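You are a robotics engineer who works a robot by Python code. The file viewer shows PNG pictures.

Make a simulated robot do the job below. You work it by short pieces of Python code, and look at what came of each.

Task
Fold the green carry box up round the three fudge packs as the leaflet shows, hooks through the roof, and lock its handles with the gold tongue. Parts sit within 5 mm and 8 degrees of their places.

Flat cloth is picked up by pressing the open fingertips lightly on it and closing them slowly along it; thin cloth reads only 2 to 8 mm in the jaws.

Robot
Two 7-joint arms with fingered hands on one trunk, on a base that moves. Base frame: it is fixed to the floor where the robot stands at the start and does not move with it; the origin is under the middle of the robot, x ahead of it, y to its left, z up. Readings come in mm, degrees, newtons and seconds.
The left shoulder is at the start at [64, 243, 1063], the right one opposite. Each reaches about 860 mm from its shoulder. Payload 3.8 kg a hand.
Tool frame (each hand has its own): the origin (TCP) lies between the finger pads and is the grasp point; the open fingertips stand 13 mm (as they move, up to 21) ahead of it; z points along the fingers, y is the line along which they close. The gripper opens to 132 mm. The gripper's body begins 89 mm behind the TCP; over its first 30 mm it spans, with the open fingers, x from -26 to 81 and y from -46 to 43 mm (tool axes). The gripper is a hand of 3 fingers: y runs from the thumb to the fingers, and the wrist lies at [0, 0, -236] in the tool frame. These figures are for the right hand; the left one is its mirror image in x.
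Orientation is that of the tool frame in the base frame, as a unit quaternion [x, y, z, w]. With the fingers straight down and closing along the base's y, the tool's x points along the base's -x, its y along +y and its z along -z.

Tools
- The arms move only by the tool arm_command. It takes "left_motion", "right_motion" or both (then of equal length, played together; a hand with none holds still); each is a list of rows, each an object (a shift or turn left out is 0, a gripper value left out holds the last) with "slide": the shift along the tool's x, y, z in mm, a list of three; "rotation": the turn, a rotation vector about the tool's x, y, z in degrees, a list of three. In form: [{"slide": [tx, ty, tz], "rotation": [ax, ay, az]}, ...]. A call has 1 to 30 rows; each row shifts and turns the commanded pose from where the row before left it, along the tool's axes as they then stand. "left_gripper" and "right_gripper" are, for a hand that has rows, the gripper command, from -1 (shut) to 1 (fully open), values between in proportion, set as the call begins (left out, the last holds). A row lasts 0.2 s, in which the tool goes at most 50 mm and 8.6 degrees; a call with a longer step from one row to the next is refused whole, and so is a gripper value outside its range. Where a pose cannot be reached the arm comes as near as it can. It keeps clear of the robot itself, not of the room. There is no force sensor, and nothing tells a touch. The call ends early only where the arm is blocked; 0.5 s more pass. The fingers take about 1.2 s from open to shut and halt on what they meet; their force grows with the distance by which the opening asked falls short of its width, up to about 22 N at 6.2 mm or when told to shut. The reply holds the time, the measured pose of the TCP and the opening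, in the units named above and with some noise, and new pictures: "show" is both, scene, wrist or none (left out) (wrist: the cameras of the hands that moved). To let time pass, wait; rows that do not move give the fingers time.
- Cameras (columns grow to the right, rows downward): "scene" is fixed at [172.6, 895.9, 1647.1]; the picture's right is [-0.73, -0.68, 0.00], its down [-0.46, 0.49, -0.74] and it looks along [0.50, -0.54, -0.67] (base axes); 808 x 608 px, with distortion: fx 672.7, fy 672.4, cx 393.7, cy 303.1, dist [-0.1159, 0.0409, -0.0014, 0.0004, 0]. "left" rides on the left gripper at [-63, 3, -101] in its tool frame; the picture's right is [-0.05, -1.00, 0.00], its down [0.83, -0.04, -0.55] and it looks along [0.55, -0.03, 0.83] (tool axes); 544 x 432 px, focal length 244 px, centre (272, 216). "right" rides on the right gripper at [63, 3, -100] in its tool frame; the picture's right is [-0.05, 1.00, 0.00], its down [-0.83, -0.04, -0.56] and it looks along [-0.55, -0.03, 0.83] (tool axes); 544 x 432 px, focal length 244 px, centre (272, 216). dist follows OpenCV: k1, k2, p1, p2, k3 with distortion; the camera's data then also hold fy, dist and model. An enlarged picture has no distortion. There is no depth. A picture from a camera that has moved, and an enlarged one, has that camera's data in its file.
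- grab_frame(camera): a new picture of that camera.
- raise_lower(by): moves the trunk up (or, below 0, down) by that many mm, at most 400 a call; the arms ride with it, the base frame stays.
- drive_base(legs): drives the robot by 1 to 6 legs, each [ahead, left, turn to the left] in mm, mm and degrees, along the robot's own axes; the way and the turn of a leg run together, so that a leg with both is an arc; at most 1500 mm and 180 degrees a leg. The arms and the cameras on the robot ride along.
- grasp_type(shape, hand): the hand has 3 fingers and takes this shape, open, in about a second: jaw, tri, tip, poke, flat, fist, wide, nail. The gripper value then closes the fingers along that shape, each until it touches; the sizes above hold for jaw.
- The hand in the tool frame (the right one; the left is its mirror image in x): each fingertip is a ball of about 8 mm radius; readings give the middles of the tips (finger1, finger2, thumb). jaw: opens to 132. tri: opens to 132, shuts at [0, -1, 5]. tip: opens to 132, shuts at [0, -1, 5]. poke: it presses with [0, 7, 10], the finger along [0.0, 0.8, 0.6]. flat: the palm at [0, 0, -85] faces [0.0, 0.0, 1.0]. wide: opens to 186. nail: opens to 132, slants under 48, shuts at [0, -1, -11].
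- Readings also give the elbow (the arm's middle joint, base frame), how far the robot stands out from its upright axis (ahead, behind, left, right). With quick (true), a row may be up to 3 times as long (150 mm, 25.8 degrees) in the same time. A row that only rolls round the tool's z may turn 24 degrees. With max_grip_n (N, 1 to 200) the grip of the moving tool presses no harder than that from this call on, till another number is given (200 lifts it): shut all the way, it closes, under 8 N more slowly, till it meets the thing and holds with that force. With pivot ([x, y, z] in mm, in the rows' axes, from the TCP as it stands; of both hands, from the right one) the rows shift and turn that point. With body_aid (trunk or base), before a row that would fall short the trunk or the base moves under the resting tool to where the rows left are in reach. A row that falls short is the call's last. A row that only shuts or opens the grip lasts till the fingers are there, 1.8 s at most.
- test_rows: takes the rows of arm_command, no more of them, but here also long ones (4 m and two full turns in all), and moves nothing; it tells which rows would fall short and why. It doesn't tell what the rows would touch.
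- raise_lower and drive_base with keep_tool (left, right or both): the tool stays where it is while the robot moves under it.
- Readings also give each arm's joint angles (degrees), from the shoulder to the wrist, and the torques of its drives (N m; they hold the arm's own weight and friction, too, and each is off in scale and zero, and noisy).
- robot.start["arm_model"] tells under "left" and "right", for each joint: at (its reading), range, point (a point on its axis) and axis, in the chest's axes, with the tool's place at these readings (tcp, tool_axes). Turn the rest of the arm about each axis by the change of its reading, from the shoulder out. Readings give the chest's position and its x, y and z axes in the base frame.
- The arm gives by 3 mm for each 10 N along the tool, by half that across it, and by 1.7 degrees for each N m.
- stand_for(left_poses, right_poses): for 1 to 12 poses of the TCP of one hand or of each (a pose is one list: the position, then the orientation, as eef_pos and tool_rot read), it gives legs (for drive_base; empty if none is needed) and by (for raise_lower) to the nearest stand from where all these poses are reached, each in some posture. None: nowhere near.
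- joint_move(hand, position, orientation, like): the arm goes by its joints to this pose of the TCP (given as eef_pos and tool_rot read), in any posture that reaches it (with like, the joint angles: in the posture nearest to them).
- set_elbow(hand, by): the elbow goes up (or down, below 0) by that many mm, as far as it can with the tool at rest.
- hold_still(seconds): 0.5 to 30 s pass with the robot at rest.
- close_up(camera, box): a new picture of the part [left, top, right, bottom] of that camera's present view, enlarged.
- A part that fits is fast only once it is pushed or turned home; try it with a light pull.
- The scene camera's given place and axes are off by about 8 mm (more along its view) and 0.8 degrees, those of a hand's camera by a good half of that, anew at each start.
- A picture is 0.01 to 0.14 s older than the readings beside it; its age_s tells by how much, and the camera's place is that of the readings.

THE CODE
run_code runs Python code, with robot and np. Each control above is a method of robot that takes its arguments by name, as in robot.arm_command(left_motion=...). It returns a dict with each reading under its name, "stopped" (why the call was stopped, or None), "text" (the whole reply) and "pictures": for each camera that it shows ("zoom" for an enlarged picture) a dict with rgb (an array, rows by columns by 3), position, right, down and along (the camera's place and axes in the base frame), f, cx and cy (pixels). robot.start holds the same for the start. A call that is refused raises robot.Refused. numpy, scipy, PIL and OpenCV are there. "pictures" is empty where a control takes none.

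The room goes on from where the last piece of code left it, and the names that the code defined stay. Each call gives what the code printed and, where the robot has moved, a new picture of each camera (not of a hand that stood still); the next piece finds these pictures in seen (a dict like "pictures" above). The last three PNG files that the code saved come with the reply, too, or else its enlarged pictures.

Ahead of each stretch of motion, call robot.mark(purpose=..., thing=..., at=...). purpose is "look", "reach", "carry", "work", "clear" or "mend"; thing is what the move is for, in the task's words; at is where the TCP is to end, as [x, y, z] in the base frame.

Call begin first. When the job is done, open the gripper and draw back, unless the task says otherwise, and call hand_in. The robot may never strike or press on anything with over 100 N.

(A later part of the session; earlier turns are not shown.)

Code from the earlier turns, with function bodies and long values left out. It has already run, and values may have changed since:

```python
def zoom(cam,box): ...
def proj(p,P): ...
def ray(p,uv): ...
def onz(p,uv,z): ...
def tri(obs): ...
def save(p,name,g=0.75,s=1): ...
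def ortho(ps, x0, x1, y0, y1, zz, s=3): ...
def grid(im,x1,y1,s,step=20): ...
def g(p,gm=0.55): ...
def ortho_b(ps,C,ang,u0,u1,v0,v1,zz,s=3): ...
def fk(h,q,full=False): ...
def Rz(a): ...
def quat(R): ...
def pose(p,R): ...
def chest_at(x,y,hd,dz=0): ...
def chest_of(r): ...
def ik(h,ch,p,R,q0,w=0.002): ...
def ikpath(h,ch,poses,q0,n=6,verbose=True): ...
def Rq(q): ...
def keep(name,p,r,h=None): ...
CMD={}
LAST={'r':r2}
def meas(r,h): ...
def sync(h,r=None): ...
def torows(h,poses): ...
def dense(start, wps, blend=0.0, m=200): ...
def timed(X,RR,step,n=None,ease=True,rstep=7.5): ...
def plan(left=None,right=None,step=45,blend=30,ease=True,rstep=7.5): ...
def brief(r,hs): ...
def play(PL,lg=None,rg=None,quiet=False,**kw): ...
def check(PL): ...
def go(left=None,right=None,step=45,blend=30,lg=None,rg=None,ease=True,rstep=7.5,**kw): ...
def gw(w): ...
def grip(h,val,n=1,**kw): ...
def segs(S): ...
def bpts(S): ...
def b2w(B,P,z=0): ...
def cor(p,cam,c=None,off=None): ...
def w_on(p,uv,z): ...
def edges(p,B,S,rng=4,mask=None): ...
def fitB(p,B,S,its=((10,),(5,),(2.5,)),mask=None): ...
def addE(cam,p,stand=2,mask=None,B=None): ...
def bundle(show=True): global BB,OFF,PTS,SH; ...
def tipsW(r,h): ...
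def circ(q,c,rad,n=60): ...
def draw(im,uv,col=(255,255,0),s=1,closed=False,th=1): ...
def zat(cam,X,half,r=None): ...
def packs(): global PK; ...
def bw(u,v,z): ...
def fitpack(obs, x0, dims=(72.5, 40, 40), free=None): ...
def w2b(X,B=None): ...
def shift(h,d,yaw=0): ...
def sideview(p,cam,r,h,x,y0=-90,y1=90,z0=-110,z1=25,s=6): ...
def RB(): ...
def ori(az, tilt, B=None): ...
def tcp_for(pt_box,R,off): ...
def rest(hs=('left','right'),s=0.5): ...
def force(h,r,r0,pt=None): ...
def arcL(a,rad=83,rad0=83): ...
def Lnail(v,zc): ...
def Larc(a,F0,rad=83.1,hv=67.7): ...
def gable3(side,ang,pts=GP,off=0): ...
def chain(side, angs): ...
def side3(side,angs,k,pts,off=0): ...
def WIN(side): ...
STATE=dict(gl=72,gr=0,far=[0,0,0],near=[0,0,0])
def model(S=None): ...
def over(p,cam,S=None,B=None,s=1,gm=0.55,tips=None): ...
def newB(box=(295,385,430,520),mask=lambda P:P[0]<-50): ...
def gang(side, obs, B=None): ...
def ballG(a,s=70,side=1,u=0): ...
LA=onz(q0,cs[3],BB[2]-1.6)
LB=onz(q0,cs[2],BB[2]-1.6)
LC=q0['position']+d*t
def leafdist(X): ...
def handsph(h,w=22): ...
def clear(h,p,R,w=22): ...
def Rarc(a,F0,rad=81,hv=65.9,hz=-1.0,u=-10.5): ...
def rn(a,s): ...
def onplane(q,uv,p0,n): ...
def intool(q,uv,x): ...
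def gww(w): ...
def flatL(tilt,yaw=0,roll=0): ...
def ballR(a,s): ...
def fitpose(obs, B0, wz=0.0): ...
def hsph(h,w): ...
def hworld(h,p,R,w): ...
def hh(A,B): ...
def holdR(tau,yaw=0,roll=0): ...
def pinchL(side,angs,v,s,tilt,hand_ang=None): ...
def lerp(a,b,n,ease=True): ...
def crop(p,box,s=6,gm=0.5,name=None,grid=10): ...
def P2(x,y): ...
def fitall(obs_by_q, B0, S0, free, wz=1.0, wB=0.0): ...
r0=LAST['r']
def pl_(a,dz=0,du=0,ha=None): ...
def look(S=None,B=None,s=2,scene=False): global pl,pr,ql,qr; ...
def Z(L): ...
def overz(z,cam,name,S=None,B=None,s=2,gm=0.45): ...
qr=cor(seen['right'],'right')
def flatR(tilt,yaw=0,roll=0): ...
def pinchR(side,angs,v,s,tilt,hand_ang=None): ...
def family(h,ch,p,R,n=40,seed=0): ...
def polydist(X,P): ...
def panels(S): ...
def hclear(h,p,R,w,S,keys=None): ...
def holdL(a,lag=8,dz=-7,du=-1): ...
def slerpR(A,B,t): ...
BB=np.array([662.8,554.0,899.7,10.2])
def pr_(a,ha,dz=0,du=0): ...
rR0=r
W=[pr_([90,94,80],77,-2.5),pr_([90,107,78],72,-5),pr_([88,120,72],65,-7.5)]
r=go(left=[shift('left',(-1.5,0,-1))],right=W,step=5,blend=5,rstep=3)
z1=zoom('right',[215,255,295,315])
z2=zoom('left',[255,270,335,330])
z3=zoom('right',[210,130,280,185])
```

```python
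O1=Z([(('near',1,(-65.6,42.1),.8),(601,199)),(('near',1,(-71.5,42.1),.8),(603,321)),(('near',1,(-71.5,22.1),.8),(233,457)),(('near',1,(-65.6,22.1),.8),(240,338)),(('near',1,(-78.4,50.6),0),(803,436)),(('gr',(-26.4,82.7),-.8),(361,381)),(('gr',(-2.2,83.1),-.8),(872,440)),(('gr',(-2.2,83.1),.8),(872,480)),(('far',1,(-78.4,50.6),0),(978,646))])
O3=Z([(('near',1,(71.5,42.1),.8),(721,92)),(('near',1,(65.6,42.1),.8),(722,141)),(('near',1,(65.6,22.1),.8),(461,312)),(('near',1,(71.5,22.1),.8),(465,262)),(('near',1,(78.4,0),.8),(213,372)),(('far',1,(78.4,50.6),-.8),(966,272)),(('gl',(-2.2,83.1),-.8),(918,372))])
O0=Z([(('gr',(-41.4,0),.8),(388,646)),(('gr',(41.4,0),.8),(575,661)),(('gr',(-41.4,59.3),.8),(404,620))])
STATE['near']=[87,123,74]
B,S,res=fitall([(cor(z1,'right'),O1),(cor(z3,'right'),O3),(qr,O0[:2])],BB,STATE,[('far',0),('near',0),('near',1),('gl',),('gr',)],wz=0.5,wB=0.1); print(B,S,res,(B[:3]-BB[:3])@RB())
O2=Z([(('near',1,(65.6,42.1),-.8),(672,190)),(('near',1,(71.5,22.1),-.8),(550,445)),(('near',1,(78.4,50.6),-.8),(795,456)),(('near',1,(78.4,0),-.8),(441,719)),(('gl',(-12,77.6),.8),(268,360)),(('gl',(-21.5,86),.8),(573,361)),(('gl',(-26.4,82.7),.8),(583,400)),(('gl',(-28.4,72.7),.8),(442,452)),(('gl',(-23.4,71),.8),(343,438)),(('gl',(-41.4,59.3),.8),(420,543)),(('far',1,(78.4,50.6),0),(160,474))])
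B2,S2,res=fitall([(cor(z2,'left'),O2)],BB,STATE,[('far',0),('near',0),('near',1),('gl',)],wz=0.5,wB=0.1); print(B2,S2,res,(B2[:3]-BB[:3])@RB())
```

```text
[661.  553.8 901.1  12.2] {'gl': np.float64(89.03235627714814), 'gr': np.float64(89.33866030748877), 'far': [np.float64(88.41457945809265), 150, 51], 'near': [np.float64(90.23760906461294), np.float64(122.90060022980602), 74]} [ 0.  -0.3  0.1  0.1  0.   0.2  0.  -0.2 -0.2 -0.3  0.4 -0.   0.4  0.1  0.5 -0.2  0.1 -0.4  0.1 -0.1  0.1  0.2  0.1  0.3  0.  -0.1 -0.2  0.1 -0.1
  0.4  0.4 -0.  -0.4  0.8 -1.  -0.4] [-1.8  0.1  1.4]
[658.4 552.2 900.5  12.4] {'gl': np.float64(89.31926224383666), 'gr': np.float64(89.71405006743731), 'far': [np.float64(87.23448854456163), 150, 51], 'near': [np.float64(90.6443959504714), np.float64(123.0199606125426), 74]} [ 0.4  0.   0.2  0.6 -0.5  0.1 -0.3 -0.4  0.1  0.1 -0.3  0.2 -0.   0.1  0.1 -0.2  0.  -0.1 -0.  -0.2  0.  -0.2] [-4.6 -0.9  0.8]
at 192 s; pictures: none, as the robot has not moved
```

```python
BB=np.array([660.3,553.4,899.7,12.3]); STATE.update(gl=89.2,gr=89.3,far=[88,150,52])
p,R=meas(r,'right'); pp=w2b(p+R@[0,0,4.5]); P,d=chain(-1,[90.3,123,74])[2]; x=np.array([-pp[0],pp[2]])-P; print(pp,'s',np.linalg.norm(x),'ang',np.degrees(np.arctan2(x[1],x[0])))
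p,R=meas(r,'left'); print('left pinch',w2b(p+R@[0,0,4.5]),w2b(CMD['left'][0]+CMD['left'][1]@[0,0,4.5]))
VR=round(pp[1],1); SR=29.5
W=[pr_([88,133,65],58,-6),pr_([86.5,143,59],52,-6.5),pr_([86,151,57],49,-8)]
print([w2b(w[0]) for w in W],w2b(CMD['right'][0]))
robot.mark(purpose='work',thing='near roof of the carry box',at=W[-1][0].tolist())
r=go(right=W,step=4,blend=4,rstep=3)
print('L',force('left',r,r0),'R',force('right',r,rR0),w2b(meas(r,'right')[0]))
STATE['near']=[86,150,57]; look()
z1=zoom('right',[205,255,295,325]); save(z1,'a.png',0.45,2)
```

```text
[-26.4 -44.4 129. ] s 29.448444299833167 ang 67.2994167893701
left pinch [ 15.5  38.4 103.6] [15.6 38.8 98. ]
[array([-23.6, -48.7, 118.2]), array([-22.1, -48.7, 109.5]), array([-19.7, -48.7, 101.5])] [-28.7 -49.2 125.3]
right pos [ 650.2  500.6 1005.7] err [-1.2 -1.   4.5] rerr [ 0.4 -0.2 -0.5] w 0.0 elbow [468.5, 45.9, 988.5] q [69.7, 67.1, -32.5, 108.8, 134.8, -43.4, -8.1]
   tips [[12.5, 6.8, 5.7], [-12.0, 8.0, 5.2], [0.9, -6.3, 3.3]] tq [6.67, 6.75, 2.44, -1.04, -0.88, -0.31, 0.15]
L [ 3.3 -2.9  6.5] R [-0.4 -2.5  6.5] [-21.1 -49.4 106. ]
at 194 s; pictures: scene, right, r.png, l.png, a.png
```

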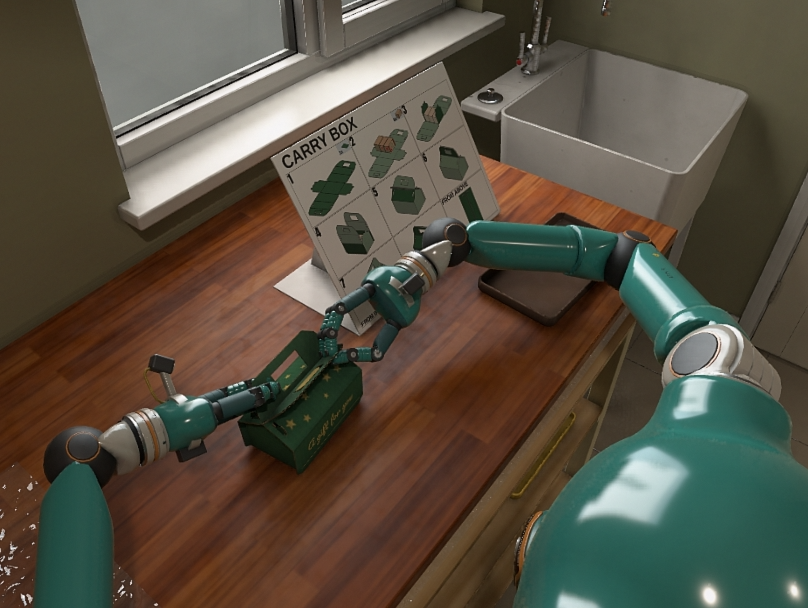

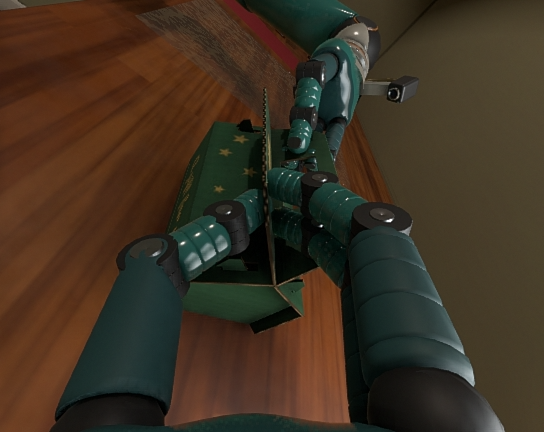

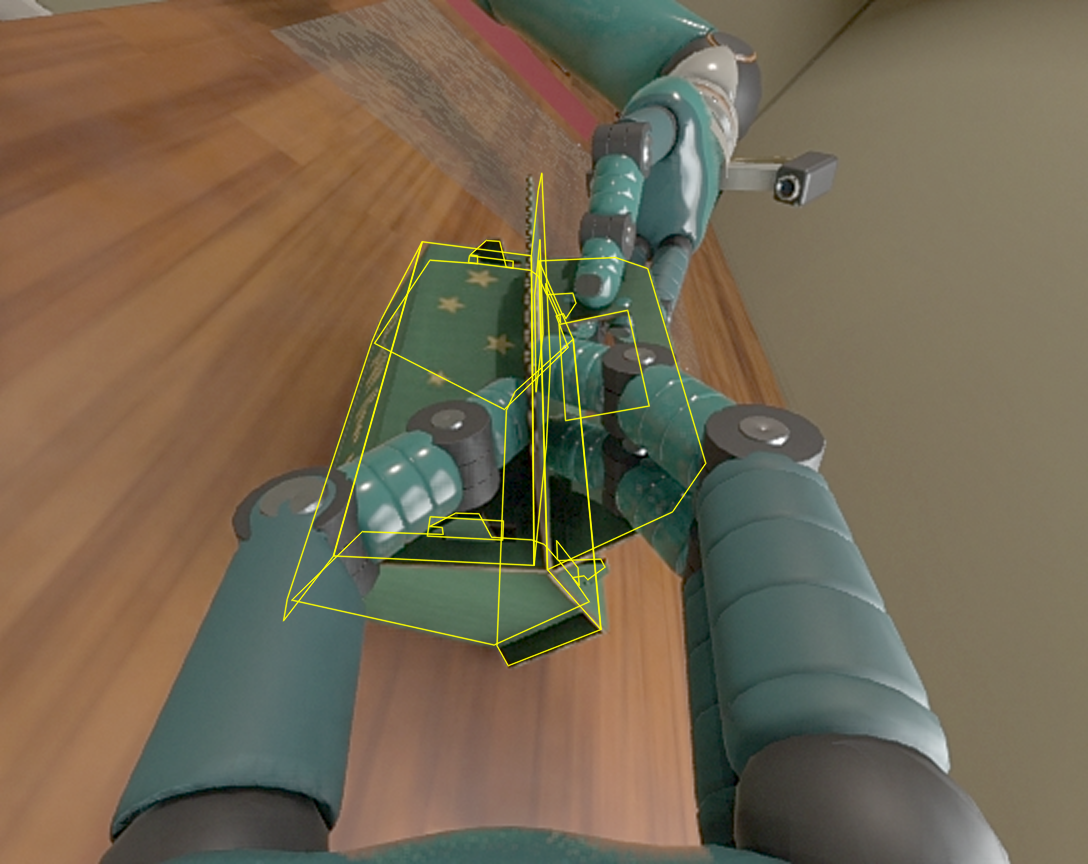

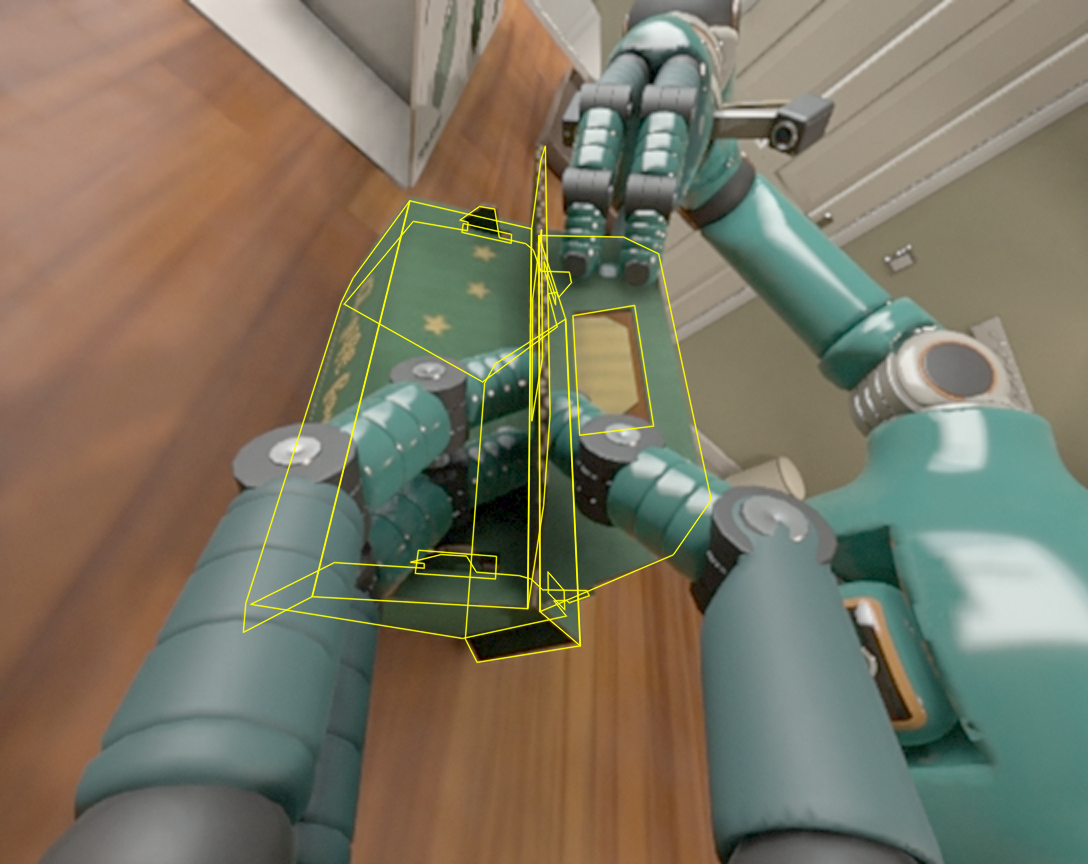

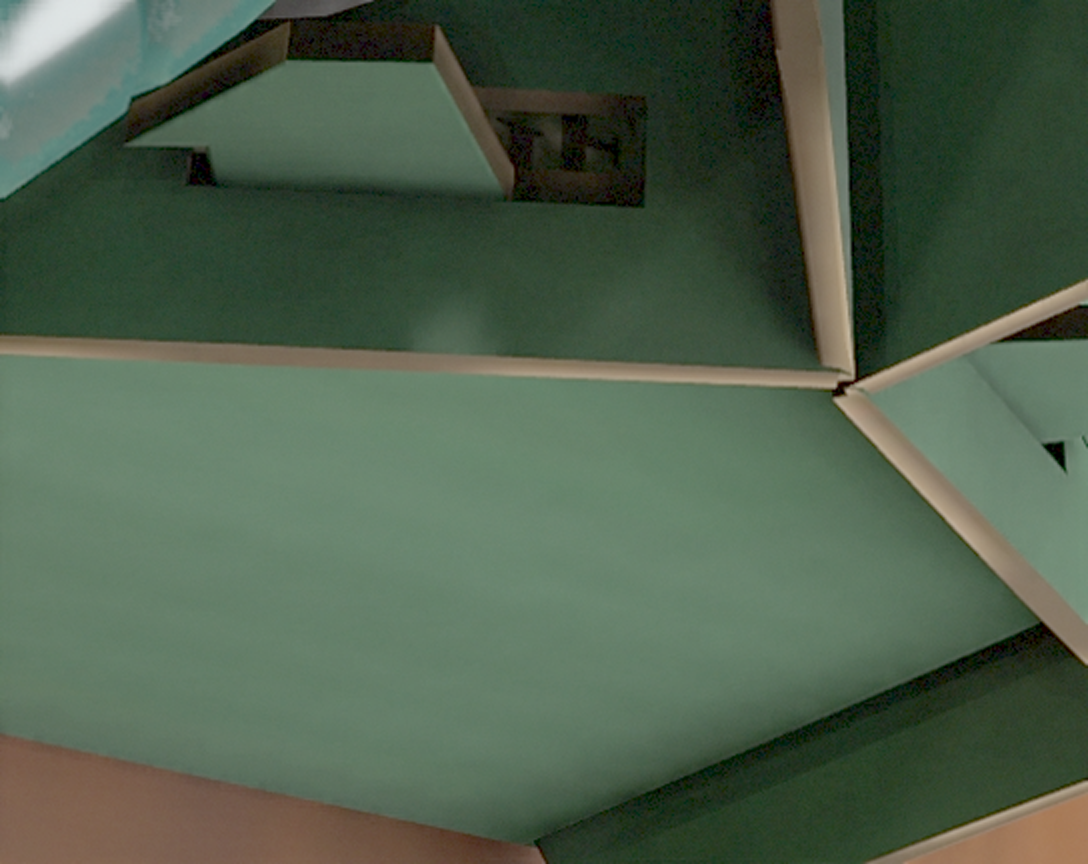

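```python
z1=zoom('right',[222,110,272,145]); z2=zoom('left',[222,95,272,130]); z3=zoom('left',[195,262,305,335])
save(z1,'a.png',0.45,2); save(z2,'b.png',0.45,2); save(z3,'c.png',0.4,2)
```

```text
at 194 s; pictures: a.png, b.png, c.png
```

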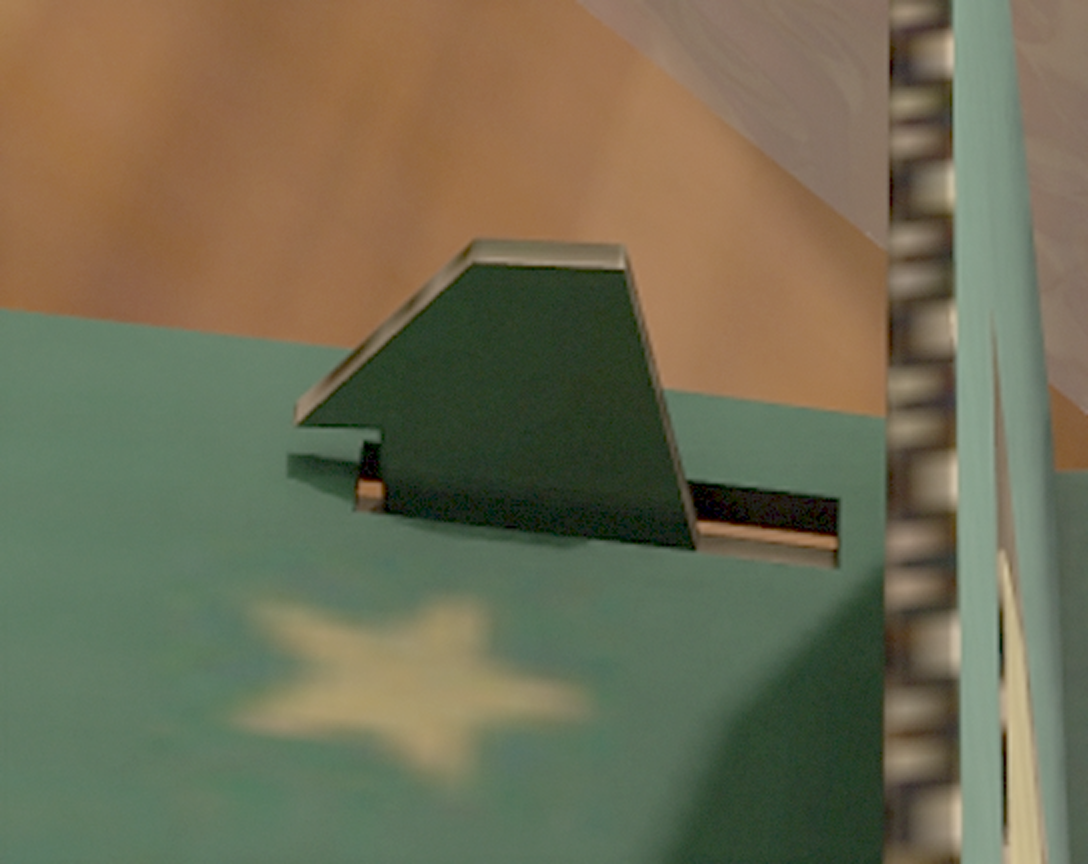

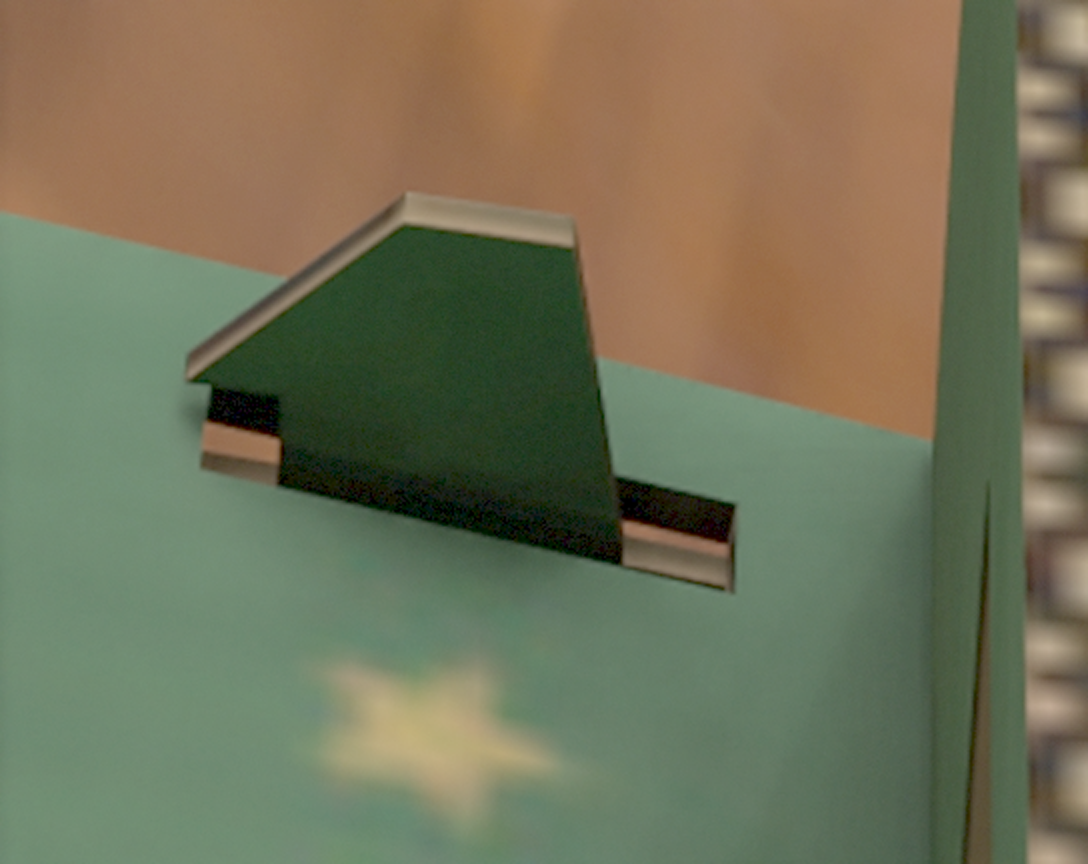

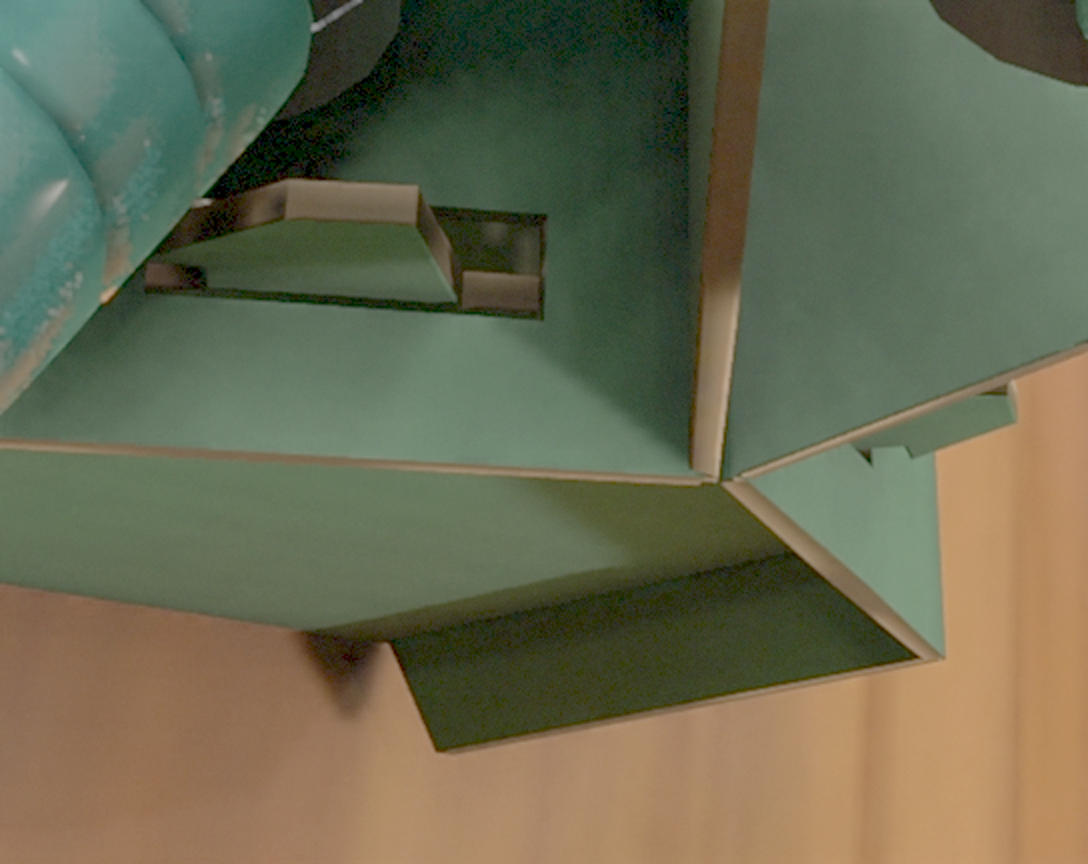

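```python
r=LAST['r']; ch=chest_of(r); q0=r['right_joint angles']
S=dict(gl=89.2,gr=89.3,far=[88,150,52],near=[90,147,83])
def tipR(pt,R): return (bw(*pt)-R@np.array([0,0,4.5]),R)
Lh=hworld('left',*meas(r,'left'),2)
for tl,v,z in ((60,-62,46),(50,-62,47),(45,-60,48),(35,-58,50),(25,-55,52)):
    P=tipR((0,v,z),flatR(tl))
    S2=dict(S); S2['far']=[90,147,90]; S2['near']=[90,147,90]
    print(tl,'w112',hclear('right',*P,112,S,['gr','farH','nearH','farW','farR']),'w87',hclear('right',*P,87,S2,['gr','farH','nearR']),'leaf',clear('right',*P,112),'hh',hh(Lh,hworld('right',*P,112))[0])
    ikpath('right',ch,[P],q0)
print(w2b(LA),w2b(LB),w2b(LC))
for w in (2,30,60,90): print(w,np.round(hsph('right',w)[[4,9,14,34,39,44],1:],1).tolist())
```

```text
60 w112 {'gr': (14.3, 42), 'farW': (10.9, 14), 'farR': (11.0, 14), 'farH': (47.8, 3), 'nearH': (52.6, 2)} w87 {'gr': (2.3, 29), 'farH': (49.4, 3), 'nearR': (2.3, 39)} leaf 36.7 hh 91.3
right [674.3 489.  948. ] q [ 88.  66. -52.  93. 134. -61.  27.] err 0.0 max 0.0 elbow [ 507.   79. 1038.]
50 w112 {'gr': (14.2, 42), 'farW': (10.9, 14), 'farR': (11.1, 14), 'farH': (40.0, 3), 'nearH': (45.2, 51)} w87 {'gr': (2.2, 29), 'farH': (44.6, 51), 'nearR': (1.8, 41)} leaf 50.2 hh 90.0
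right [674.2 489.5 949.6] q [ 95.  66. -56.  94. 127. -65.  36.] err 0.0 max 0.0 elbow [ 517.   90. 1065.]
45 w112 {'gr': (14.1, 41), 'farW': (10.9, 14), 'farR': (11.0, 14), 'farH': (33.8, 2), 'nearH': (40.2, 51)} w87 {'gr': (2.2, 29), 'farH': (39.3, 51), 'nearR': (1.6, 41)} leaf 58.6 hh 87.6
right [673.8 491.7 950.9] q [ 99.  65. -58.  95. 123. -67.  40.] err 0.0 max 0.0 elbow [ 523.   98. 1077.]
35 w112 {'gr': (14.4, 29), 'farW': (10.9, 14), 'farR': (11.0, 14), 'farH': (23.5, 2), 'nearH': (32.7, 51)} w87 {'gr': (2.3, 29), 'farH': (31.6, 51), 'nearR': (1.3, 42)} leaf 75.5 hh 84.7
right [673.2 494.2 953.4] q [106.  63. -62.  94. 117. -73.  47.] err 0.0 max 0.0 elbow [ 534.  119. 1099.]
25 w112 {'gr': (14.6, 29), 'farW': (10.9, 14), 'farR': (11.0, 14), 'farH': (15.7, 2), 'nearH': (24.3, 46)} w87 {'gr': (2.7, 29), 'farH': (23.9, 46), 'nearR': (1.3, 43)} leaf 89.3 hh 81.0
right [672.4 497.8 955.8] q [112.  59. -65.  93. 111. -79.  53.] err 0.0 max 0.0 elbow [ 546.  145. 1119.]
[  29.8 -182.7   -1.6] [ -23.5 -598.8   -1.6] [ 180.7 -202.   260.6]
2 [[41.4, -37.3, 10.5], [25.8, -8.2, 9.5], [9.0, 5.0, 8.0], [-42.4, -38.2, 13.0], [-22.8, -11.1, 10.5], [-10.0, 4.0, 8.5]]
30 [[47.2, -41.0, 10.5], [37.2, -10.8, 9.5], [23.3, 5.0, 8.0], [-48.2, -41.7, 13.0], [-33.8, -12.9, 10.5], [-24.2, 4.0, 8.5]]
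60 [[53.4, -45.0, 10.5], [49.4, -13.6, 9.5], [38.6, 5.0, 8.0], [-54.4, -45.4, 13.0], [-45.5, -14.7, 10.5], [-39.3, 4.0, 8.5]]
90 [[59.6, -49.1, 10.5], [61.6, -16.4, 9.5], [53.9, 5.0, 8.0], [-60.6, -49.1, 13.0], [-57.3, -16.6, 10.5], [-54.5, 4.0, 8.5]]
at 194 s; pictures: none, as the robot has not moved
```

```python
W=[tipR((-17,-54,111),flatR(72,0,-33)),tipR((-11,-74,121),flatR(68,0,-20)),tipR((-6,-104,122),flatR(60,0,-8))]
PL=plan(right=W,step=14,blend=12)
S1=dict(S); S1['near']=[90,147,75]
print([hclear('right',p,R,14,S1,['farH','gr']) for p,R in PL['right']])
check(PL)
robot.mark(purpose='clear',thing='near handle of the carry box',at=W[-1][0].tolist())
r=play(PL,rg=gww(14))
print('L',force('left',r,r0),r['left_eef_pos'])
STATE['near']=[90,147,83]; look()
```

```text
[{'gr': (8.6, 39), 'farH': (2.5, 24)}, {'gr': (13.6, 42), 'farH': (4.1, 26)}, {'gr': (17.4, 44), 'farH': (5.6, 29)}, {'gr': (23.4, 44), 'farH': (10.2, 29)}, {'gr': (30.4, 44), 'farH': (19.8, 29)}, {'gr': (36.9, 44), 'farH': (27.7, 29)}, {'gr': (39.9, 44), 'farH': (31.3, 29)}]
7 rows: every row is in reach
right fingertips at the last pose, as now bent (base frame): [[680.0, 456.0, 1033.0], [687.0, 446.0, 1012.0], [671.0, 446.0, 1022.0]]
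right pos [ 676.9  444.2 1024.2] err [-0.2 -2.4  0.3] rerr [ 0.3 -0.1 -0. ] w 14.3 elbow [485.4, 47.9, 1070.2] q [89.8, 74.6, -45.1, 96.2, 138.0, -64.7, 24.6]
   tips [[12.0, 14.8, 5.8], [-12.5, 16.3, 5.3], [-0.3, -15.6, 4.4]] tq [12.2, 5.71, 6.35, -0.85, 0.64, 0.52, -0.07]
L [ 2.2 -1.4  7. ] [667.9, 598.7, 1004.1]
at 196 s; pictures: scene, right, r.png, l.png
```

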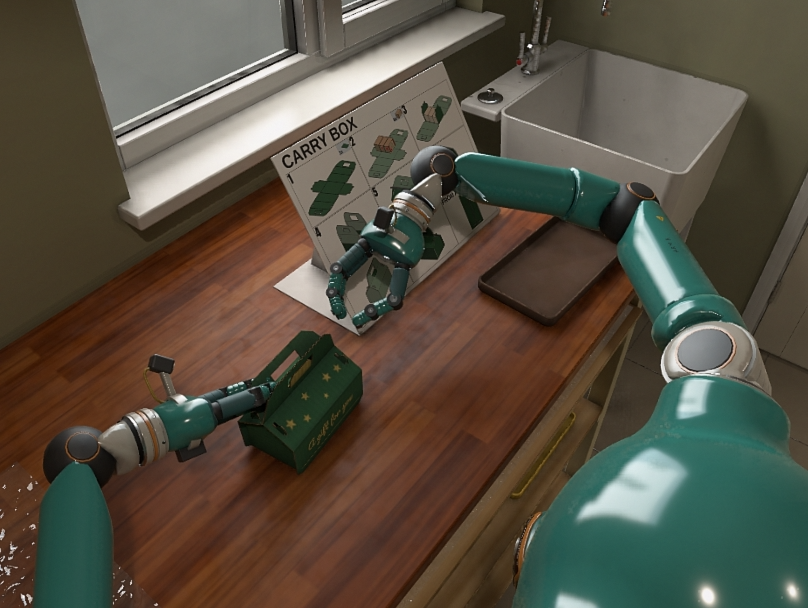

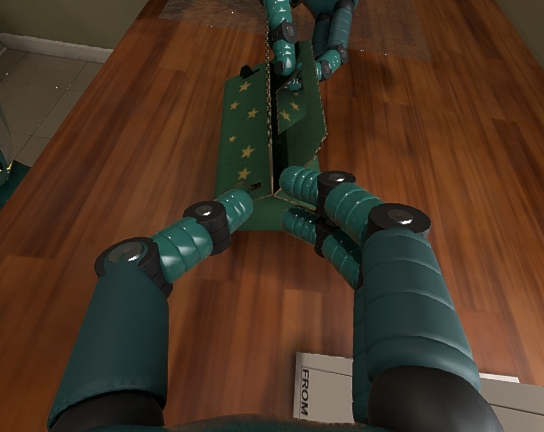

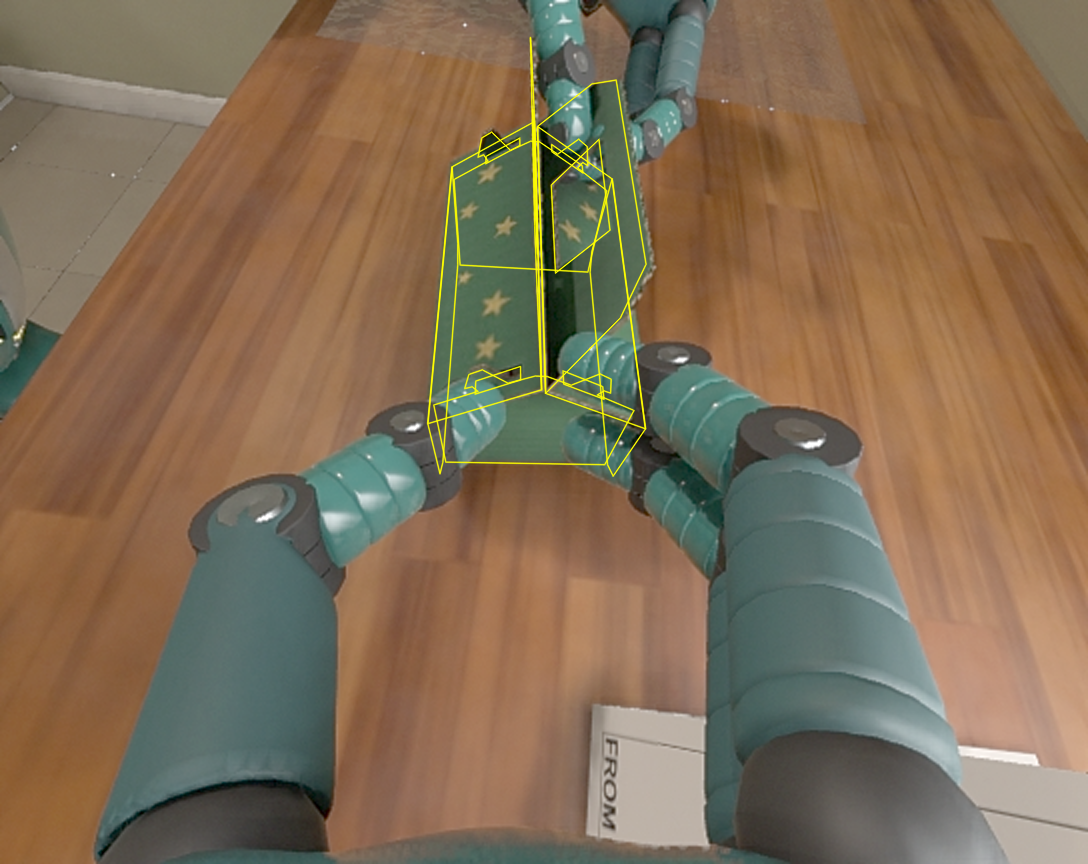

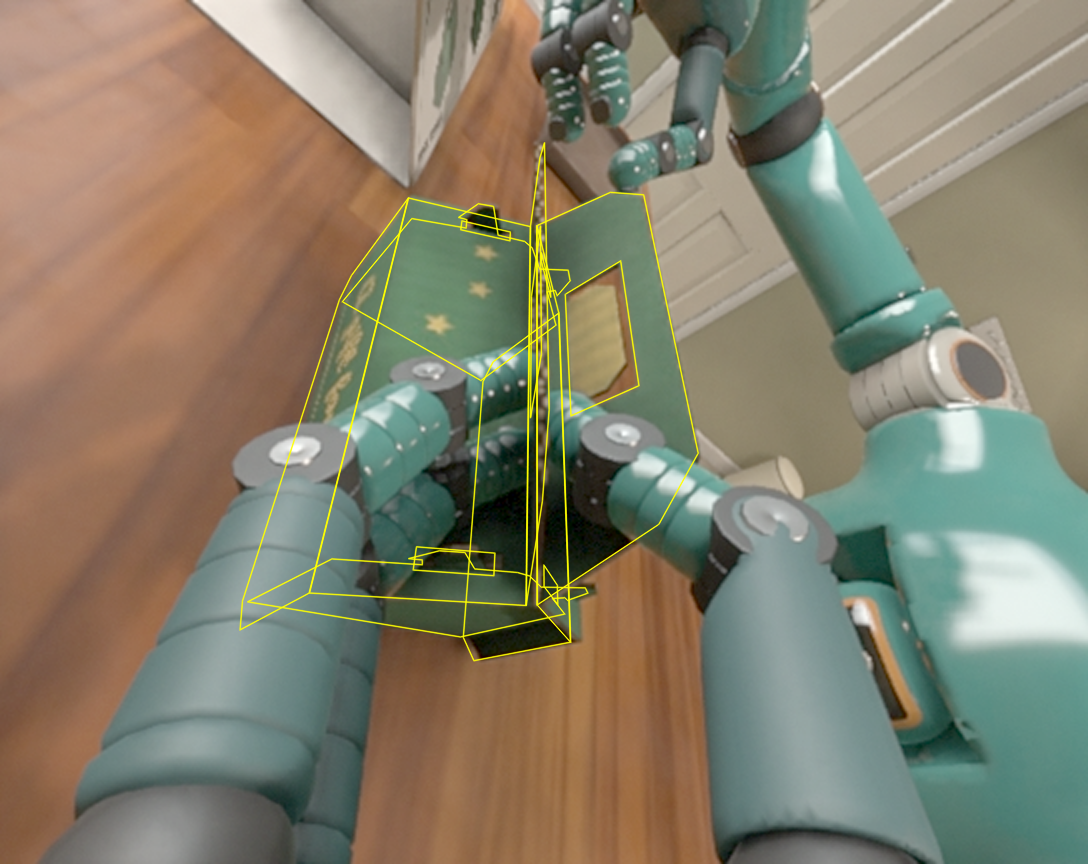

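```python
z1=zoom('right',[225,50,285,95]); z2=zoom('right',[245,0,345,100]); z3=zoom('left',[250,150,400,310])
save(z1,'a.png',0.45,2); save(z2,'b.png',0.45,2); save(z3,'c.png',0.4,2)
```

```text
at 196 s; pictures: a.png, b.png, c.png
```

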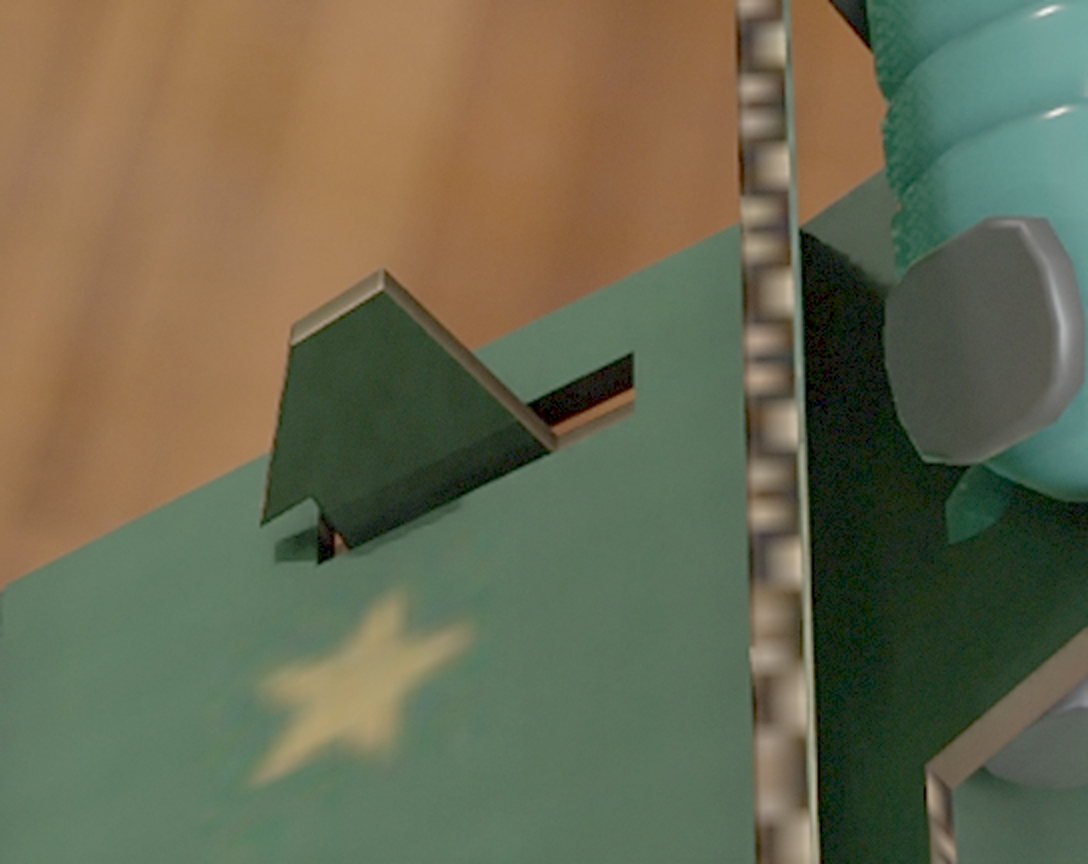

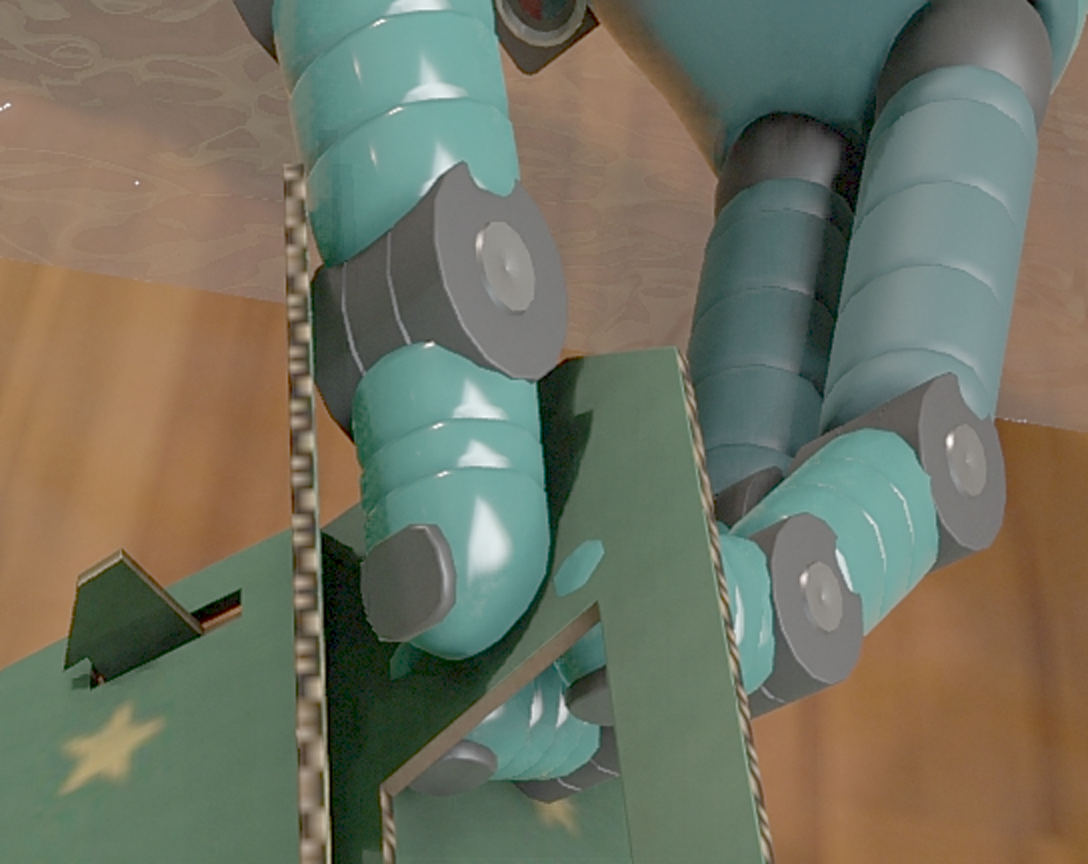

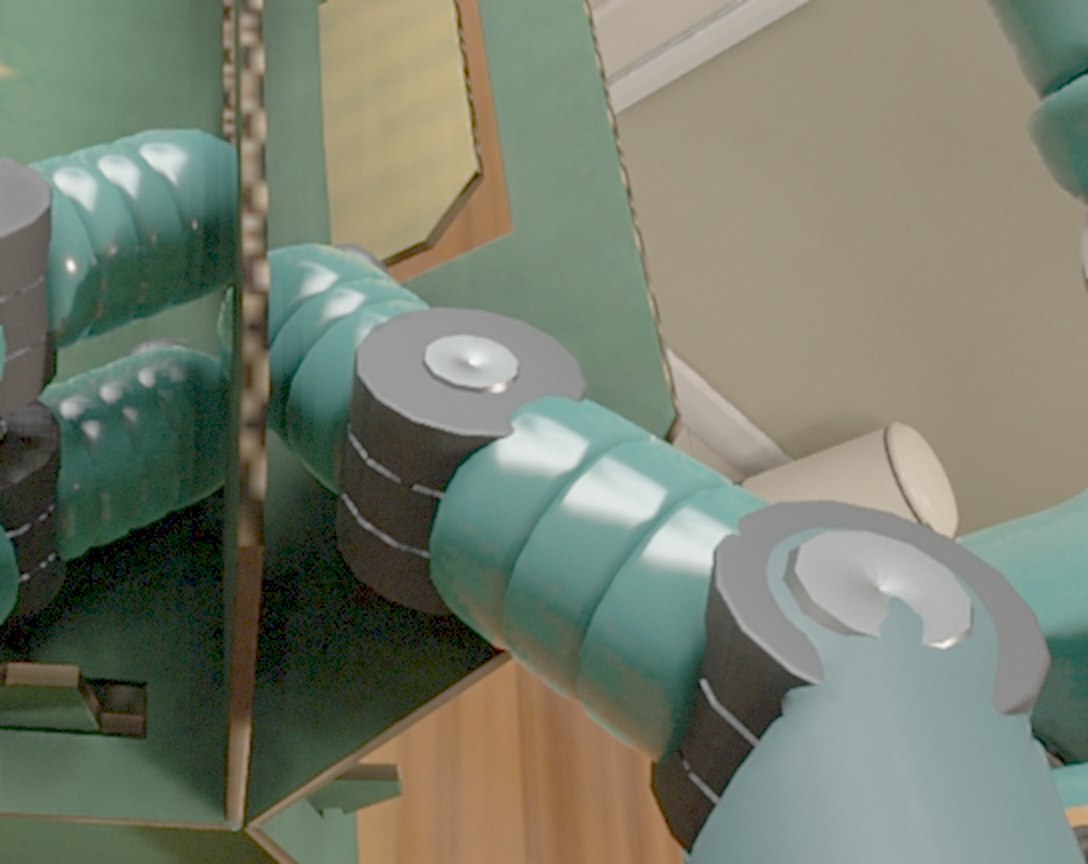

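```python
S=dict(gl=89.2,gr=89.3,far=[88,150,52],near=[90,148,83]); STATE.update(S)
G=tipR((0.5,-60,44),flatR(48))
W=[tipR((0,-100,84),flatR(51)),G]
PL=plan(right=W,step=17,blend=22)
print([min(v[0] for v in hclear('right',p,R,min(112,14+i*26),S).values()) for i,(p,R) in enumerate(PL['right'])],[clear('right',p,R,112) for p,R in PL['right']])
check(PL)
robot.mark(purpose='reach',thing='walls of the carry box',at=G[0].tolist())
r=play(PL,rg=gww(112)); rR1=r
look()
```

```text
[24.0, 18.1, 20.5, 13.6, 13.2, 11.4, 11.3, 11.4] [np.float64(46.8), np.float64(40.2), np.float64(36.9), np.float64(40.6), np.float64(48.1), np.float64(51.3), np.float64(51.7), np.float64(52.2)]
8 rows: every row is in reach
right fingertips at the last pose, as now bent (base frame): [[686.0, 506.0, 952.0], [690.0, 489.0, 935.0], [658.0, 490.0, 944.0]]
right pos [673.5 490.7 946.4] err [-0.8 -0.9 -0.3] rerr [ 0.2 -0.3 -0. ] w 111.9 elbow [521.8, 92.0, 1068.3] q [96.3, 66.0, -56.7, 95.4, 125.1, -64.7, 37.2]
   tips [[12.2, 64.2, 5.5], [-12.2, 64.3, 5.9], [-0.1, -65.1, 3.8]] tq [14.36, 5.66, 6.42, 0.04, 0.51, 0.58, 0.05]
at 197 s; pictures: scene, right, r.png, l.png
```

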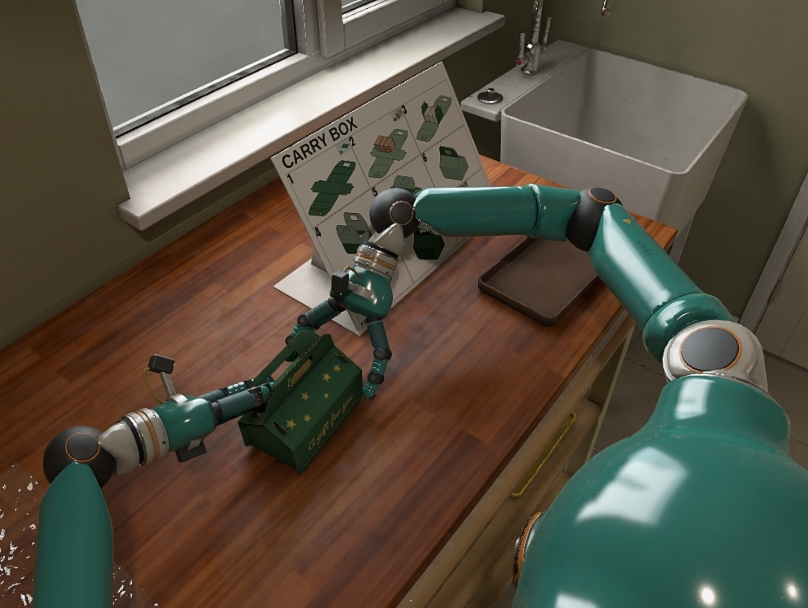

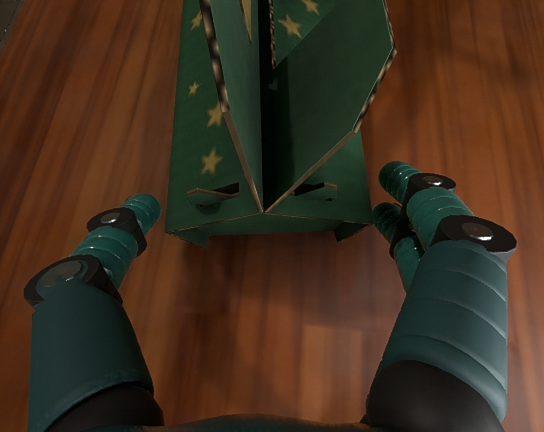

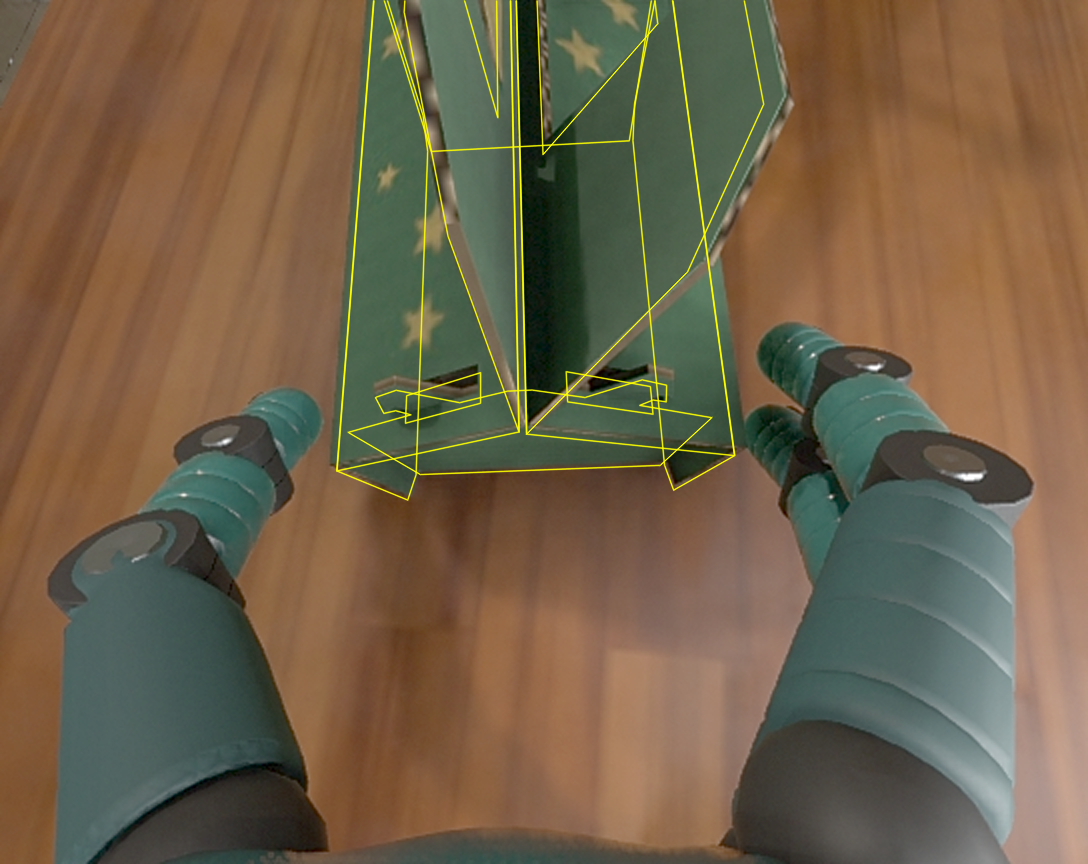

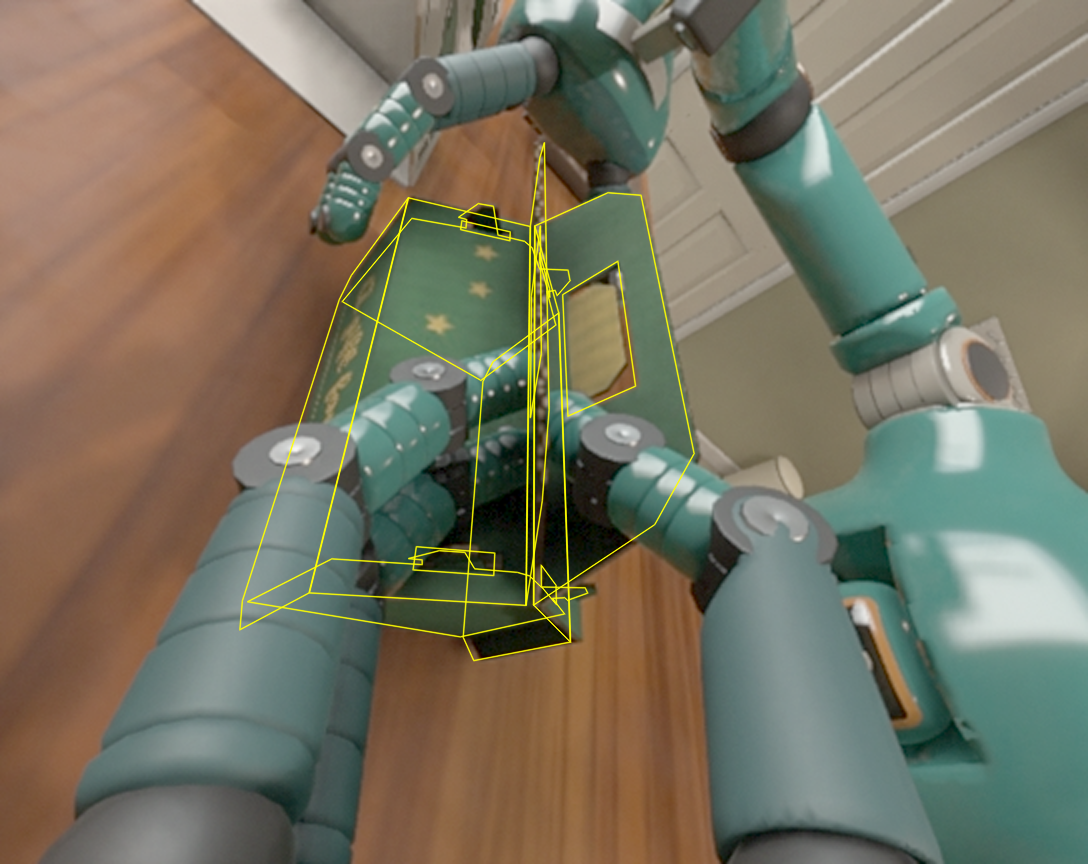

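```python
robot.mark(purpose='work',thing='walls of the carry box',at=G[0].tolist())
r=grip('right',-1,max_grip_n=12)
print('L',force('left',r,r0),r['left_eef_pos'],'R',force('right',r,rR1))
z1=zoom('right',[155,160,385,250]); z2=zoom('left',[222,95,272,130])
save(z1,'a.png',0.45,2); save(z2,'b.png',0.45,2)
```

```text
right pos [673.9 490.3 946.8] err [-0.4 -1.3  0.1] rerr [ 0.3 -0.3 -0.1] w 86.1 elbow [519.3, 91.5, 1068.5] q [96.3, 66.0, -56.7, 95.4, 125.1, -64.7, 37.2]
   tips [[11.8, 50.9, 5.2], [-12.7, 49.8, 5.7], [-0.6, -51.2, 4.2]] tq [13.75, 4.88, 6.4, 0.56, 0.67, 0.24, -0.03]
L [ 1.9 -1.7  6.7] [668.4, 599.3, 1003.6] R [ 1.5 -0.3  0.4]
at 200 s; pictures: scene, right, a.png, b.png
```

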